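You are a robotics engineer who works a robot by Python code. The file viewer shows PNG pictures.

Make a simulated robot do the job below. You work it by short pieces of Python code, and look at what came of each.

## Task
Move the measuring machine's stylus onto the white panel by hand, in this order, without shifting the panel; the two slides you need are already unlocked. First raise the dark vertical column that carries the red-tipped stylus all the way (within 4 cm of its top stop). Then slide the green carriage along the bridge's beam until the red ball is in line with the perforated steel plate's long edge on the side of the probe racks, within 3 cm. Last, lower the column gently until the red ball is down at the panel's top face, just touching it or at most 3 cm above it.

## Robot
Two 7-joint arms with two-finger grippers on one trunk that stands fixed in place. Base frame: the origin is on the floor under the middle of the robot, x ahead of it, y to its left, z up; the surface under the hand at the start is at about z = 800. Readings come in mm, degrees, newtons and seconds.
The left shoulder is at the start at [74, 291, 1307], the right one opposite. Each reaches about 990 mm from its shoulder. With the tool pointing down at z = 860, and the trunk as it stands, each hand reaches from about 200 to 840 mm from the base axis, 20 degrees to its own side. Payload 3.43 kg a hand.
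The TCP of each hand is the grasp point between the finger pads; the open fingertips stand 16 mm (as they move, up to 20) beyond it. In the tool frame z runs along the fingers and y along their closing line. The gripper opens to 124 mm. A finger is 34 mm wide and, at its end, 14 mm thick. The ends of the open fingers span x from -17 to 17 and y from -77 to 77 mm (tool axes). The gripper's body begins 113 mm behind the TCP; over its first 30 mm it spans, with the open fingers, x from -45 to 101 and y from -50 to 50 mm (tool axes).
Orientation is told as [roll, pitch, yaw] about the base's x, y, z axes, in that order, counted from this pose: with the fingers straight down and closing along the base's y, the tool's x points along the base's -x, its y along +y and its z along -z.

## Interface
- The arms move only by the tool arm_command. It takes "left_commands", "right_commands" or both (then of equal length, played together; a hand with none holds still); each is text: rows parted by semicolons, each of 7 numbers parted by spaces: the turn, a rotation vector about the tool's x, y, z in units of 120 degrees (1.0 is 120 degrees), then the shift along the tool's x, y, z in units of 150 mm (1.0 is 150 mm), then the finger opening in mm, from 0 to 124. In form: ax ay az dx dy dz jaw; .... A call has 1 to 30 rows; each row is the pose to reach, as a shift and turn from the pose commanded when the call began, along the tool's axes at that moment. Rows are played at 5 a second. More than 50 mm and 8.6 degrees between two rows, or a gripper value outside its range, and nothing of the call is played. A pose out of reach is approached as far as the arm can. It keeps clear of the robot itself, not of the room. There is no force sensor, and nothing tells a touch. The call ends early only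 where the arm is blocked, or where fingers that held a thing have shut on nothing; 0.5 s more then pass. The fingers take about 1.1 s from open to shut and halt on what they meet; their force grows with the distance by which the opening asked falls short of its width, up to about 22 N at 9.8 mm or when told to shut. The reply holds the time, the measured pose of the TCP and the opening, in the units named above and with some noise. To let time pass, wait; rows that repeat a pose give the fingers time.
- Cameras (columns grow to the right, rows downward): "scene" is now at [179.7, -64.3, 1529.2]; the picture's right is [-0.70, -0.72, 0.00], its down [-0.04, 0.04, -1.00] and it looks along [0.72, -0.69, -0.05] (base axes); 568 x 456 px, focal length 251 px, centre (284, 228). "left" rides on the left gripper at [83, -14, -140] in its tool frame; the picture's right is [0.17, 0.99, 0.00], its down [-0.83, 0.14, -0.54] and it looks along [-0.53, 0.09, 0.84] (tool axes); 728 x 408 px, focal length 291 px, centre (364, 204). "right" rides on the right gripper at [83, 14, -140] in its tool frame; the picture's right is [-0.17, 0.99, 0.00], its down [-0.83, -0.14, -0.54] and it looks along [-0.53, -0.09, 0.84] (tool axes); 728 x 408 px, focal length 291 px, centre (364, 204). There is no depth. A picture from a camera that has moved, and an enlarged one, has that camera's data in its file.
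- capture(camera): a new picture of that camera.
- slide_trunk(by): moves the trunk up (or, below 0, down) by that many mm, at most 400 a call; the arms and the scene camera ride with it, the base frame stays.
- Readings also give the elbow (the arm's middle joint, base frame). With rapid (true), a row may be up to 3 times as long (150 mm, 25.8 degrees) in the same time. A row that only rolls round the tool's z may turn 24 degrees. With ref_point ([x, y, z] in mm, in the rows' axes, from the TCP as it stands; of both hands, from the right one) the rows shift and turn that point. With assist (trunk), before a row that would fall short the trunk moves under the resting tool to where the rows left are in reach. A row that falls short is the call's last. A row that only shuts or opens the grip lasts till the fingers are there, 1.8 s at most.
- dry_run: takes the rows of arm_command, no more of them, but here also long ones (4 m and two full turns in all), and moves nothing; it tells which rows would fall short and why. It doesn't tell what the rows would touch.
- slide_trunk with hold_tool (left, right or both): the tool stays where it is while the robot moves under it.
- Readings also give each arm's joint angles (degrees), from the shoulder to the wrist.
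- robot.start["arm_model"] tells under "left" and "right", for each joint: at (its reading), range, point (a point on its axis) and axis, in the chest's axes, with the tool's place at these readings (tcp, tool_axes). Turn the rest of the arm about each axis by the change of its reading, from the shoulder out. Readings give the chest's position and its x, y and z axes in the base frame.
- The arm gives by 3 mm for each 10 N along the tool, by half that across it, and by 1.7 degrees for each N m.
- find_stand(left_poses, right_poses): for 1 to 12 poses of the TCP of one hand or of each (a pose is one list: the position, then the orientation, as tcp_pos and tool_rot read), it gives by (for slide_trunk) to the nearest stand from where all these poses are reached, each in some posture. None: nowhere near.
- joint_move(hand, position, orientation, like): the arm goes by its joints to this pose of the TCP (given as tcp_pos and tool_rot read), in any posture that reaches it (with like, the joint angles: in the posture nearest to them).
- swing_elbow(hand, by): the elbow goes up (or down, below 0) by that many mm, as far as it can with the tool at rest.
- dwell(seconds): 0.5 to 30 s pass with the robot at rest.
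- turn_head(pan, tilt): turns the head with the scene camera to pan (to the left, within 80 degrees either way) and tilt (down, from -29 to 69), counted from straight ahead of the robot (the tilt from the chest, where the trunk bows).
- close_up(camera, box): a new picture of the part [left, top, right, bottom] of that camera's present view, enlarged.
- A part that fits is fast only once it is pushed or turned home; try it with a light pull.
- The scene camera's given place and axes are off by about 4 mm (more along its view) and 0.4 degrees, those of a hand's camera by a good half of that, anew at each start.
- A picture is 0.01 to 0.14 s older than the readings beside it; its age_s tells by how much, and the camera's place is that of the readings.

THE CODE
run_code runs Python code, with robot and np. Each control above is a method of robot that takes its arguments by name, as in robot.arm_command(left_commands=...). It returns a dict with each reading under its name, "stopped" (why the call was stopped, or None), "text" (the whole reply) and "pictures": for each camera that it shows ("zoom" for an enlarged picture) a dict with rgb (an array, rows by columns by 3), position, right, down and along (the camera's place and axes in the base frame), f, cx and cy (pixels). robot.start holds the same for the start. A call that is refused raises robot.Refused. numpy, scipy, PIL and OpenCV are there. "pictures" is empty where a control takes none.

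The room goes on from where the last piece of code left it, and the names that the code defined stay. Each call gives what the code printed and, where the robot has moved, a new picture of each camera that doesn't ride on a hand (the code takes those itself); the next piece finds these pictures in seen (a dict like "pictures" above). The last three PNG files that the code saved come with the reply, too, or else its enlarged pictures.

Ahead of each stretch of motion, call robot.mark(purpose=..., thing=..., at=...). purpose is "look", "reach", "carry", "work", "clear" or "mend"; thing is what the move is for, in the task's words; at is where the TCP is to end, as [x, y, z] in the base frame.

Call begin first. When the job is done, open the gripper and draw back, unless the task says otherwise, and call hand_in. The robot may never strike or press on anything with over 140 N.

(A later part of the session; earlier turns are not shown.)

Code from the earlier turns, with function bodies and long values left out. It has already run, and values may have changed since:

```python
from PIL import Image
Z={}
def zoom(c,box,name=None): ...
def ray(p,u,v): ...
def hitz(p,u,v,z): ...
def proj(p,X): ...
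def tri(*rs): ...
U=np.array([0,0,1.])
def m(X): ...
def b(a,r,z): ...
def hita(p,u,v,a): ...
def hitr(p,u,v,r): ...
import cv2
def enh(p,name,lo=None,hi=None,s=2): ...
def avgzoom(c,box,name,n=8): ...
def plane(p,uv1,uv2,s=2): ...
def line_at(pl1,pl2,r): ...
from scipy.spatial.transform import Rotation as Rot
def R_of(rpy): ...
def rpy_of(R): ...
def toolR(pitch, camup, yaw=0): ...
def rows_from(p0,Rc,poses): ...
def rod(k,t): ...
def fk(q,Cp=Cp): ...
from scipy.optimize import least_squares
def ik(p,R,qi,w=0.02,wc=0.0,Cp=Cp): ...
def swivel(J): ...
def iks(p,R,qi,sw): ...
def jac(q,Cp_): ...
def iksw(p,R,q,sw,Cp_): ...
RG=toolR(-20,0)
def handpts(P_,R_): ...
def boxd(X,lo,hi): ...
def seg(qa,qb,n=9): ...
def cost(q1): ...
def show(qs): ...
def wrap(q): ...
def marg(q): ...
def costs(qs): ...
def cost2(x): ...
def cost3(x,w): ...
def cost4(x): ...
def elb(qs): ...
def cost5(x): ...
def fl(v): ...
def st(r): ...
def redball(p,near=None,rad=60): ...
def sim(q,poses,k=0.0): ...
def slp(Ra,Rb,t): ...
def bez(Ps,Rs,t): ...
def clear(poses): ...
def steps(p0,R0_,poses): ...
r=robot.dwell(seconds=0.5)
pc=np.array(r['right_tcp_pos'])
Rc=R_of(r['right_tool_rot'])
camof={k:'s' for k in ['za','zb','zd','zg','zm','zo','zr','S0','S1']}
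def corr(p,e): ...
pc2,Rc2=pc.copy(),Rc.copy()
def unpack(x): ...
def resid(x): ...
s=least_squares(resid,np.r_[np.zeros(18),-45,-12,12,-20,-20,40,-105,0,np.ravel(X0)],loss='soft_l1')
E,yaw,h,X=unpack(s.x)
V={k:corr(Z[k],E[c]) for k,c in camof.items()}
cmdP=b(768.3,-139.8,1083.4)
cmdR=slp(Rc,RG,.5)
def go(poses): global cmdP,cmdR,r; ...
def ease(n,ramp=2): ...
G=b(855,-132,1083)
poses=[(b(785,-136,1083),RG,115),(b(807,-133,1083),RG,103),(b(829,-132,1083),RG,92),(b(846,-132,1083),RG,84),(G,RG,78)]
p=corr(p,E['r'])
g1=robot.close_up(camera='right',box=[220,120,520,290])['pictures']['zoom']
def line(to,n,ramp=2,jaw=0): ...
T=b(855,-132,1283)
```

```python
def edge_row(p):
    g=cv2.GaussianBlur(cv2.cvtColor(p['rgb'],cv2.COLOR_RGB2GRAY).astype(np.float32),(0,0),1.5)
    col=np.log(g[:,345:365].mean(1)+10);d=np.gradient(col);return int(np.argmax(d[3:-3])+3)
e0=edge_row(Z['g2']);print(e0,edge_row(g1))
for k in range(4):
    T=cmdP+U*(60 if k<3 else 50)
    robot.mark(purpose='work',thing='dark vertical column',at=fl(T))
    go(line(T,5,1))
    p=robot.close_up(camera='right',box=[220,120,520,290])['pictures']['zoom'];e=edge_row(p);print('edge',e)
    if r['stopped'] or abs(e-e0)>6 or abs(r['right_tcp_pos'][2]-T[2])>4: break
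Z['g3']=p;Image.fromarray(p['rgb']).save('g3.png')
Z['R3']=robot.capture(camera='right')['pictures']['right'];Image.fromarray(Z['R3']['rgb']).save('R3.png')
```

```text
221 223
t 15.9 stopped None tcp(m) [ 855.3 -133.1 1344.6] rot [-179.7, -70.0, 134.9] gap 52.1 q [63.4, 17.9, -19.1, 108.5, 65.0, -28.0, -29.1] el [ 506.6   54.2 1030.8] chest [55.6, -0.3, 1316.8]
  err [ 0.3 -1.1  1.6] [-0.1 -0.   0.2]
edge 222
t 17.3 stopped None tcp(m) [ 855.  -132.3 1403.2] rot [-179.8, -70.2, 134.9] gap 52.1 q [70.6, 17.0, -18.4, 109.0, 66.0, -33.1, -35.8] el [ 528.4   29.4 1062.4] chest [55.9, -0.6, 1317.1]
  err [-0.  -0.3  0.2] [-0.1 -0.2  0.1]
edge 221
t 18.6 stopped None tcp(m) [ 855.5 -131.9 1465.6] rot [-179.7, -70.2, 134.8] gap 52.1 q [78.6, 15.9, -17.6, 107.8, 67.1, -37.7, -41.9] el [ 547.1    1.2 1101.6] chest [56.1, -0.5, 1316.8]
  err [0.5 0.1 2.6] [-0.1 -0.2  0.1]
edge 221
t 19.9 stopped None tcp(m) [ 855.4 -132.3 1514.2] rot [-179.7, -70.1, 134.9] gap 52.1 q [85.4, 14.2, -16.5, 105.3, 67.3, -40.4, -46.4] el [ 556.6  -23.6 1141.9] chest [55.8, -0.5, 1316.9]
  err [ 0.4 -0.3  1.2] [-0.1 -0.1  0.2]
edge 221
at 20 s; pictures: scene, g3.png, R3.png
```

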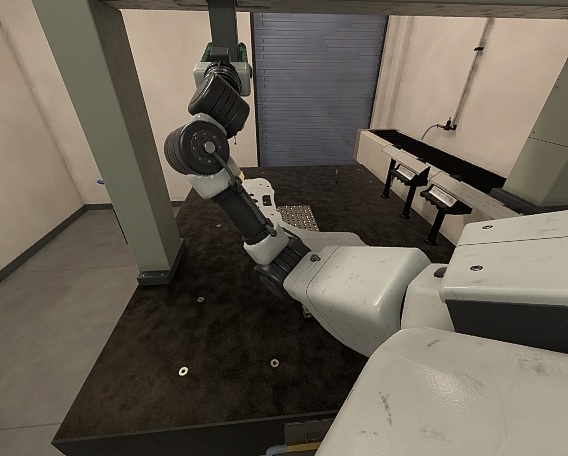

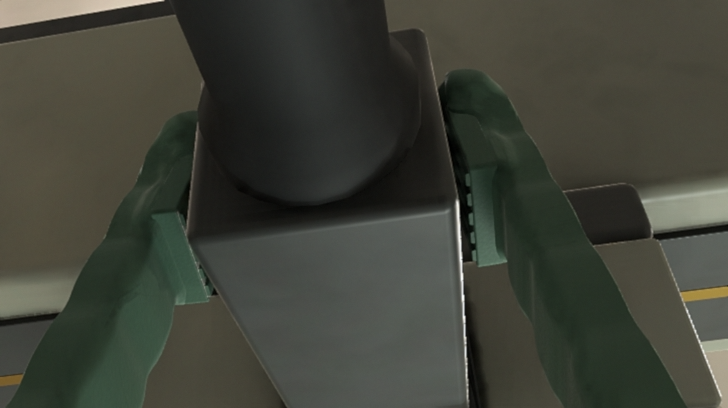

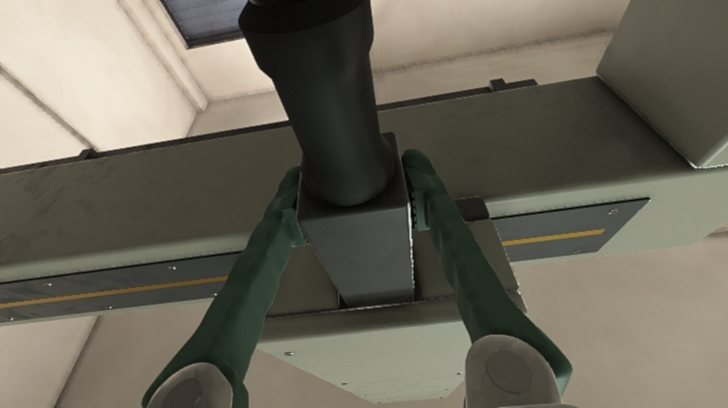

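```python
p=zoom('right',[240,260,500,406],'g4')
for q in (p,corr(p,E['r'])):
    print([m(hita(corr(Z['R3'],E['r']) if q is not p else Z['R3'],u,v,835)) for u,v in [(346,307),(414,301)]])
zoom('scene',[170,0,290,96],'g4s');
```

```text
g4 (408, 728, 3) {'position': array([ 634.5, -429.8, 1388.5]), 'right': array([0.7, 0.7, 0.2]), 'down': array([-0.7,  0.5,  0.6]), 'along': array([ 0.4, -0.5,  0.8]), 'f': 813.9, 'cx': 347.2, 'cy': -156.5, 'age_s': 0.129}
[array([ 835. ,  -96.3, 1632.3]), array([ 835. , -153.7, 1636.1])]
[array([ 835. , -104.9, 1619.5]), array([ 835. , -159.7, 1622.9])]
g4s (456, 568, 3) {'position': array([ 171.3,  -69.4, 1482. ]), 'right': array([-0.8, -0.6,  0. ]), 'down': array([-0.3,  0.4, -0.8]), 'along': array([ 0.5, -0.7, -0.5]), 'f': 1188.9, 'cx': 539.6, 'cy': 1079.2, 'age_s': 0.106}
at 20 s; pictures: g4.png, g4s.png
```

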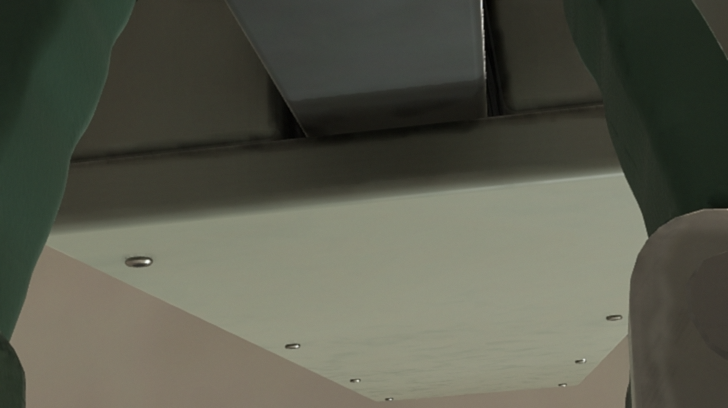

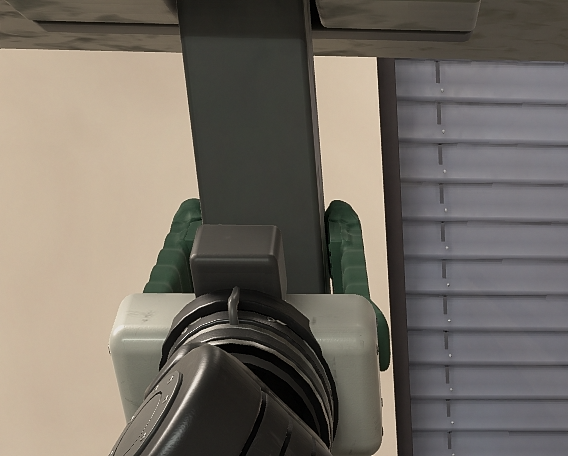

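```python
q=corr(Z['g4s'],E['s']);print(m(hita(q,338,200,866)),m(hita(q,400,29,915)))
for k in range(2):
    T=cmdP+U*(30 if k==0 else 20)
    robot.mark(purpose='work',thing='dark vertical column',at=fl(T))
    go(line(T,4 if k==0 else 3,1))
    p=robot.close_up(camera='right',box=[220,120,520,290])['pictures']['zoom'];e=edge_row(p);print('edge',e)
    if r['stopped'] or abs(e-e0)>6 or abs(r['right_tcp_pos'][2]-T[2])>4: break
Z['g5']=p;Image.fromarray(p['rgb']).save('g5.png')
zoom('scene',[170,0,290,96],'g5s');
```

```text
[ 866.  -100.  1533.3] [ 915.   -67.1 1603.1]
t 21.2 stopped None tcp(m) [ 856.4 -132.4 1535.3] rot [-179.7, -71.0, 134.9] gap 52.1 q [89.0, 13.0, -16.0, 103.7, 68.3, -41.9, -49.3] el [ 560.2  -36.6 1163.7] chest [57.7, -0.5, 1316.3]
  err [ 1.4 -0.4 -7.7] [-0.1 -1.   0.2]
edge 218
g5s (456, 568, 3) {'position': array([ 172.4,  -70. , 1481.6]), 'right': array([-0.8, -0.6,  0. ]), 'down': array([-0.3,  0.4, -0.8]), 'along': array([ 0.5, -0.6, -0.5]), 'f': 1188.9, 'cx': 539.6, 'cy': 1079.2, 'age_s': 0.121}
at 21 s; pictures: scene, g5.png, g5s.png
```

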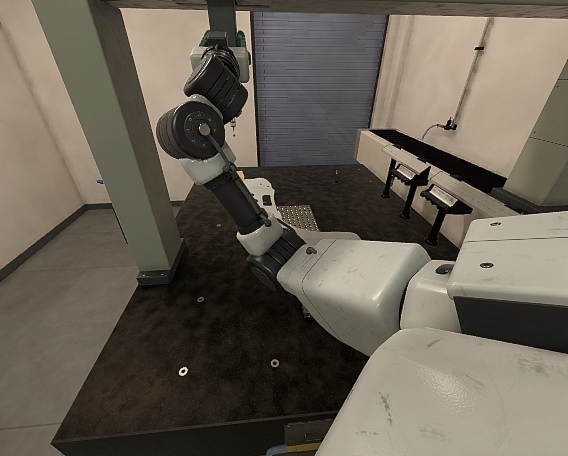

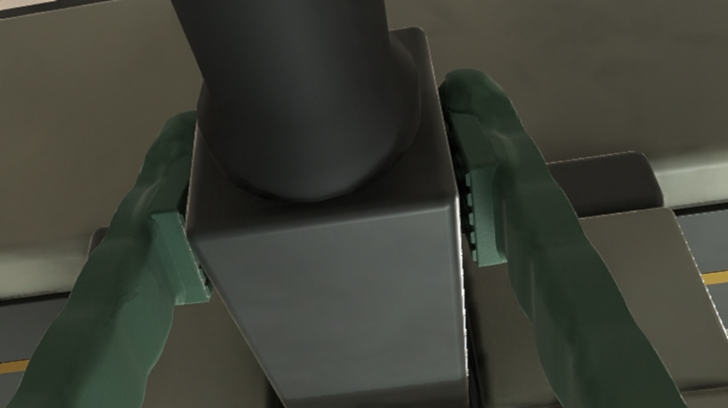

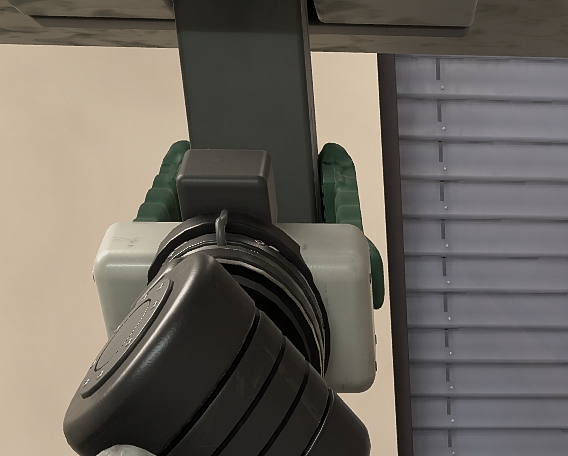

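```python
pb=zoom('scene',[210,110,270,158],'b_top')
T=b(855,201,1530)
poses=[(b(855,-132+333*t,1530 if i else 1533),RG,0) for i,t in enumerate(ease(20,3))]
d=robot.dry_run(right_commands=rows_from(cmdP,cmdR,poses+[(b(855,201,z),RG,0) for z in (1480,1430,1380,1330,1280,1240,1200)]+[(b(780,201,1180),RG,0)]))['text'];print(d)
assert 'every row' in d
robot.mark(purpose='work',thing='green carriage',at=fl(T))
go(poses)
p=zoom('right',[220,120,520,290],'g6');print(edge_row(p))
```

```text
b_top (456, 568, 3) {'position': array([ 172.4,  -70. , 1481.6]), 'right': array([-0.8, -0.6,  0. ]), 'down': array([-0.3,  0.4, -0.8]), 'along': array([ 0.5, -0.6, -0.5]), 'f': 2377.7, 'cx': 700.5, 'cy': 1117.9, 'age_s': 0.121}
every row is in reach
t 25.7 stopped None tcp(m) [ 856.1  200.  1529.9] rot [-179.6, -70.0, 134.8] gap 52.1 q [86.1, 19.9, 53.3, 125.0, -37.6, -69.2, 1.5] el [ 590.6   43.  1145.5] chest [57.6, 0.6, 1315.4]
  err [ 1.1 -1.  -0.1] [-0.1 -0.   0.2]
g6 (408, 728, 3) {'position': array([ 401.3, -664.4, 1404.1]), 'right': array([0.7, 0.7, 0.2]), 'down': array([-0.7,  0.5,  0.6]), 'along': array([ 0.4, -0.5,  0.8]), 'f': 699.0, 'cx': 349.6, 'cy': 201.6, 'age_s': 0.105}
220
at 26 s; pictures: scene, b_top.png, g6.png
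```

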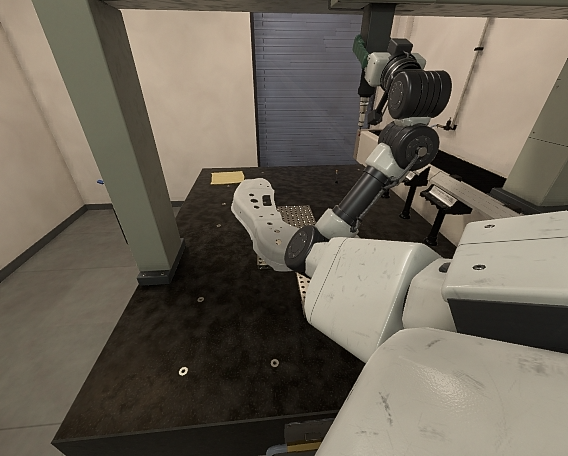

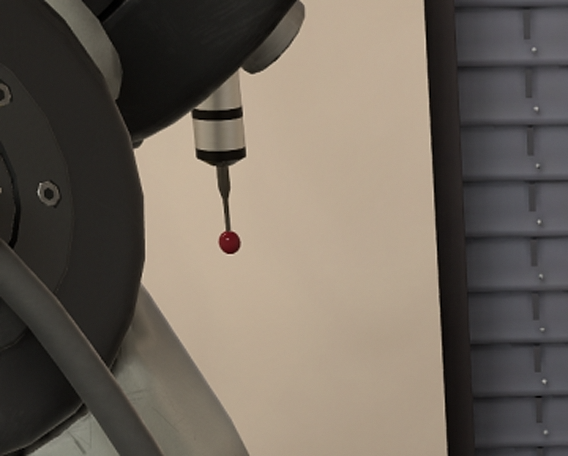

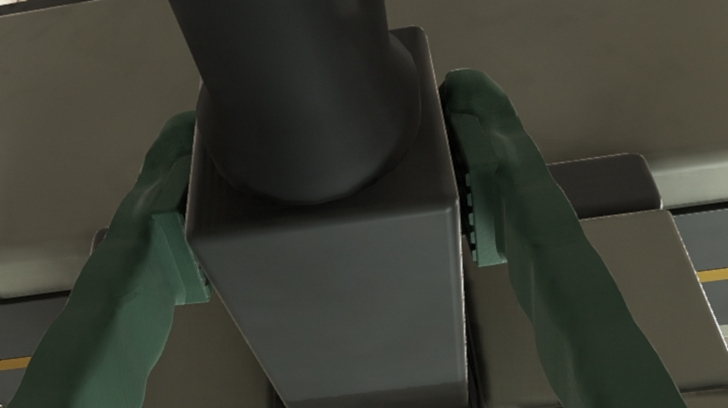

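```python
pb=zoom('scene',[335,115,395,163],'b_r');tcp_r=np.array(r['right_tcp_pos'])
tcp_g=b(856,-130.1,1083.4);tcp_t=b(856.4,-132.4,1535.3)
ub=redball(Z['b_top']);ur=redball(pb,b(860,198,1330),60);print(ub,ur)
extra=[('b_top',ub[:2],tcp_t),('b_r',ur[:2],tcp_r)]
def resid2(x):
    o=resid(x);o[138]/=5
    E,yaw,h,X=unpack(x);o=list(o)+[(np.linalg.norm(X['FR']-X['FL'])-52)/.5]
    for k,uv,t_ in extra:
        o+=list((proj(corr(Z[k],E['s']),X['ball']+t_-tcp_g)-uv)/(Z[k]['f']*.002))
    return np.array(o)
def refit():
    global s,E,X,V
    s=least_squares(resid2,s.x,loss='soft_l1');E,yaw,h,X=unpack(s.x)
    with np.printoptions(precision=2): print(s.cost,E,yaw,s.fun[-1-2*len(extra):])
    for n in ('FR','FL','ball','I1','I2','pNR','pNL','pFR'): print(n,m(X[n]))
    V={k:corr(Z[k],E[c]) for k,c in camof.items()}
    for nm,g,h_ in [('crease',[(400,327),(880,317)],[(470,360),(780,590)]),('front',[(450,500),(850,512)],[(640,145),(800,315)]),('far',[(450,243),(740,245)],[(470,497),(620,622)])]:
        print(nm,line_at(plane(V['zg'],*g),plane(V['zh'],*h_),198))
    for g,h_ in [((893,318),(460,355)),((830,260),(430,440)),((1025,420),(520,205)),((975,395),(513,255))]:
        X_,e=tri(ray(V['zg'],g[0]/2,g[1]/2),ray(V['zh'],h_[0]/2,h_[1]/2));print(m(X_),e)
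refit()
print('ball now',m(hita(corr(pb,E['s']),*ur[:2],m(X['ball'])[0])),m(X['ball']+tcp_r-tcp_g))
```

```text
b_r (456, 568, 3) {'position': array([ 171.6,  -69.3, 1481.6]), 'right': array([-0.8, -0.6,  0. ]), 'down': array([-0.3,  0.4, -0.8]), 'along': array([ 0.5, -0.7, -0.5]), 'f': 2377.7, 'cx': -482.8, 'cy': 1070.5, 'age_s': 0.115}
(np.float64(229.5), np.float64(242.5), np.int64(21), np.int64(23)) (np.float64(230.5), np.float64(189.0), np.int64(21), np.int64(22))
16.031829774344995 {'s': array([ 3.5 ,  1.2 , -1.11,  0.03,  0.18, -0.02]), 'r': array([ 6.2 , -1.15,  0.17,  0.04,  0.05, -0.07]), 'l': array([-0.32,  0.26, -0.34, -0.03, -0.07, -0.03])} -44.940673342288285 [-1.71  0.02 -0.72 -0.28  0.73]
FR [ 828.6 -107.  1059.4]
FL [ 828.6 -158.2 1059.3]
ball [ 853.4 -132.6  888. ]
I1 [ 558.6 -302.9  797.4]
I2 [ 809.1 -303.2  797.4]
pNR [699.5 197.3 820.7]
pNL [699.4  45.5 820.6]
pFR [1452.5  196.5  820.7]
crease [864.4 198.  989.2]
front [785.9 198.  981.6]
far [905.8 198.  989. ]
[862.5 259.9 987.9] [0.0, 0.0]
[891.4 249.7 990.5] [0.9, 0.9]
[810.7 278.4 988.5] [0.7, 0.7]
[824.7 269.4 987.7] [1.0, 1.0]
ball now [ 853.4  197.7 1335.4] [ 853.5  197.5 1334.5]
at 26 s; pictures: b_r.png
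```

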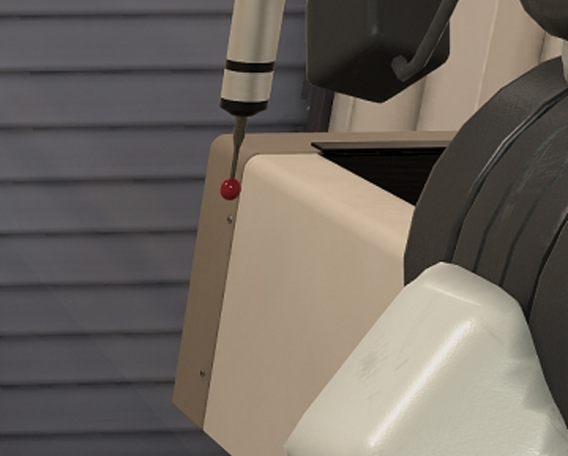

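```python
T=b(855,201,1200)
v=np.array([6,13,20,24,24,24,24,24,24,24,24,22,19,16,13,10,8,6,4,2.]);ts=np.cumsum(v)/v.sum()
poses=[(cmdP+(T-cmdP)*t,RG,0) for t in ts]
d=robot.dry_run(right_commands=rows_from(cmdP,cmdR,poses))['text'];print(d);assert 'every row' in d
robot.mark(purpose='work',thing='dark vertical column',at=fl(T))
go(poses)
p=robot.close_up(camera='right',box=[220,120,520,290])['pictures']['zoom'];print(edge_row(p))
tcp_l=np.array(r['right_tcp_pos']);Bp=X['ball']+tcp_l-tcp_g;print(m(Bp))
u,v=proj(corr(robot.capture(camera='scene')['pictures']['scene'],E['s']),Bp)
zoom('scene',[int(u)-48,int(v)-38,int(u)+47,int(v)+38],'b_l');
```

```text
every row is in reach
t 31.1 stopped None tcp(m) [ 855.1  203.4 1201.6] rot [179.6, -69.9, 135.2] gap 52.1 q [32.4, 2.6, 56.9, 121.8, -12.7, -16.9, 4.6] el [327.1 145.  926.7] chest [57.7, 0.7, 1315.4]
  err [0.1 2.4 1.6] [ 0.1  0.1 -0.2]
219
[ 852.5  200.9 1006.2]
b_l (456, 568, 3) {'position': array([ 171.8,  -69.2, 1481.5]), 'right': array([-0.8, -0.6,  0. ]), 'down': array([-0.3,  0.4, -0.8]), 'along': array([ 0.5, -0.7, -0.5]), 'f': 1501.7, 'cx': -71.7, 'cy': 180.2, 'age_s': 0.105}
at 31 s; pictures: scene, b_l.png
```

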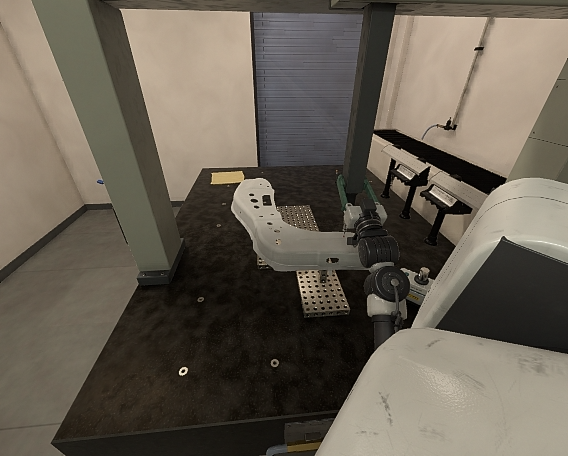

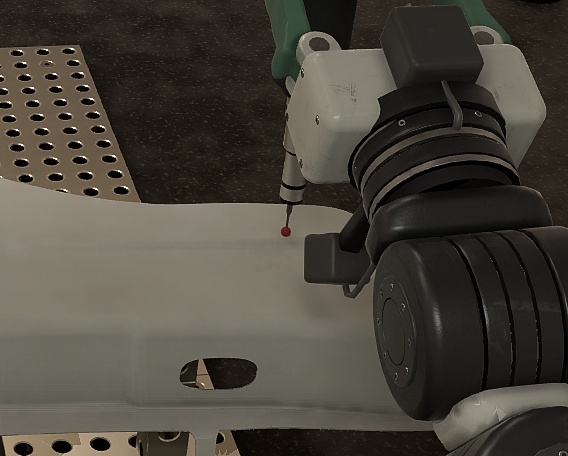

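```python
ul=redball(Z['b_l'],Bp,40);print(ul,m(hita(corr(Z['b_l'],E['s']),*ul[:2],853.4)))
path=[(855,201,1200,85),(845,201,1200,105),(824,201,1199,124),(799,201,1197,124),(776,201,1193,124),(760,201,1189,124),(753,201,1187,124)]
poses=[(b(a_,r_,z_),RG,j) for a_,r_,z_,j in path]
d=robot.dry_run(right_commands=rows_from(cmdP,cmdR,poses))['text'];print(d)
o=sim(np.array(r['right_joint angles']),poses,.01);print(o[-1],m(fk(o[-1][0])[2][3]))
assert 'every row' in d
robot.mark(purpose='clear',thing='dark vertical column',at=fl(poses[-1][0]))
go(poses)
r=robot.dwell(seconds=2)
p=zoom('scene',[int(u)-48,int(v)-38,int(u)+47,int(v)+38],'b_e')
ue=redball(p,Bp,60);print(ue,m(hita(corr(p,E['s']),*ue[:2],853.4)))
p=zoom('scene',[230,190,390,325],'zd2');print([proj(corr(p,E['s']),X[n]) for n in ('h1','h3','pNR','pFR')])
```

```text
(np.float64(286.0), np.float64(232.0), np.int64(10), np.int64(10)) [ 853.4  198.1 1004.8]
every row is in reach
(array([ 15.2,  -4.8,  52. , 136.1,  -4.6, -14.7,   9.2]), np.float64(0.0007284629817516968), np.float64(7.345561585187117)) [214.  188.7 925.5]
t 34.2 stopped None tcp(m) [ 753.1  201.9 1187.1] rot [179.7, -69.9, 135.2] gap 124.1 q [2.9, 7.8, 37.4, 135.9, 18.1, -14.7, 10.8] el [222.  297.1 952.9] chest [57.1, 0.3, 1315.9]
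  err [0.1 0.9 0.1] [ 0.1  0.1 -0.1]
b_e (456, 568, 3) {'position': array([ 171.4,  -69.5, 1482. ]), 'right': array([-0.8, -0.6,  0. ]), 'down': array([-0.3,  0.4, -0.8]), 'along': array([ 0.5, -0.6, -0.5]), 'f': 1501.7, 'cx': -71.7, 'cy': 180.2, 'age_s': 0.125}
(np.float64(286.0), np.float64(233.0), np.int64(10), np.int64(10)) [ 853.4  198.6 1004.5]
zd2 (456, 568, 3) {'position': array([ 171.4,  -69.5, 1482. ]), 'right': array([-0.8, -0.6,  0. ]), 'down': array([-0.3,  0.4, -0.8]), 'along': array([ 0.5, -0.6, -0.5]), 'f': 848.4, 'cx': 196.2, 'cy': 128.4, 'age_s': 0.125}
[array([177.4, 175.7]), array([148.2, 113.8]), array([419. , 404.9]), array([281.3,  52.2])]
at 36 s; pictures: scene, b_e.png, zd2.png
```

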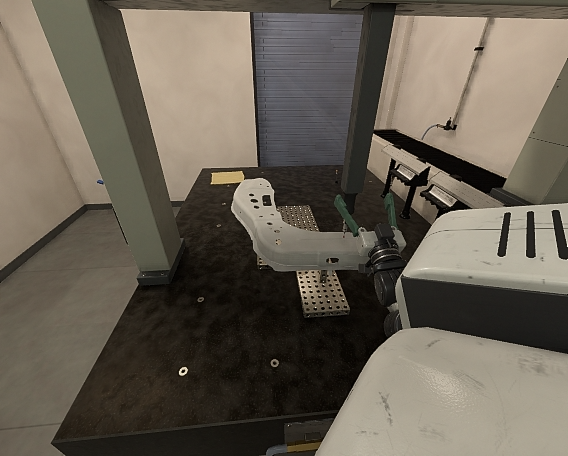

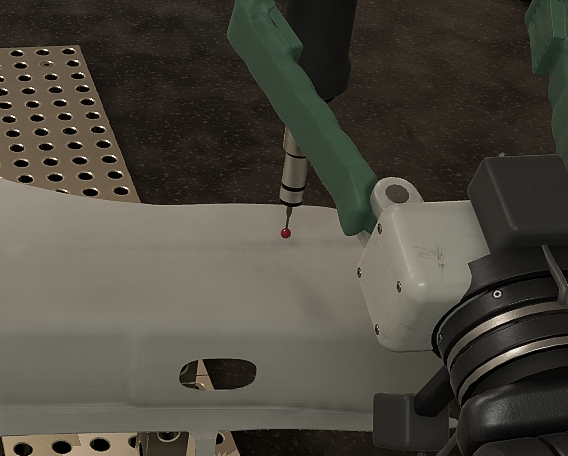

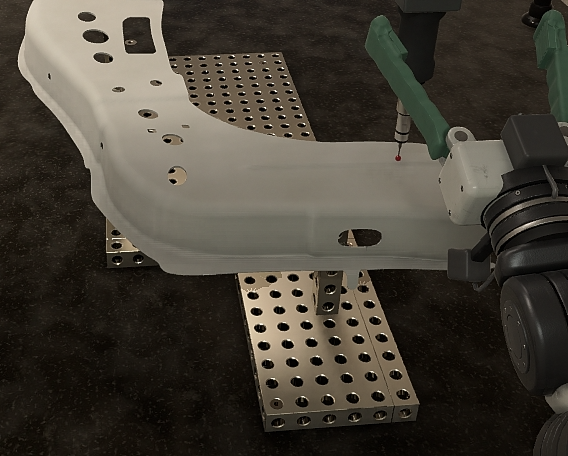

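Request:
hand_in()

```text
Handed in.
```

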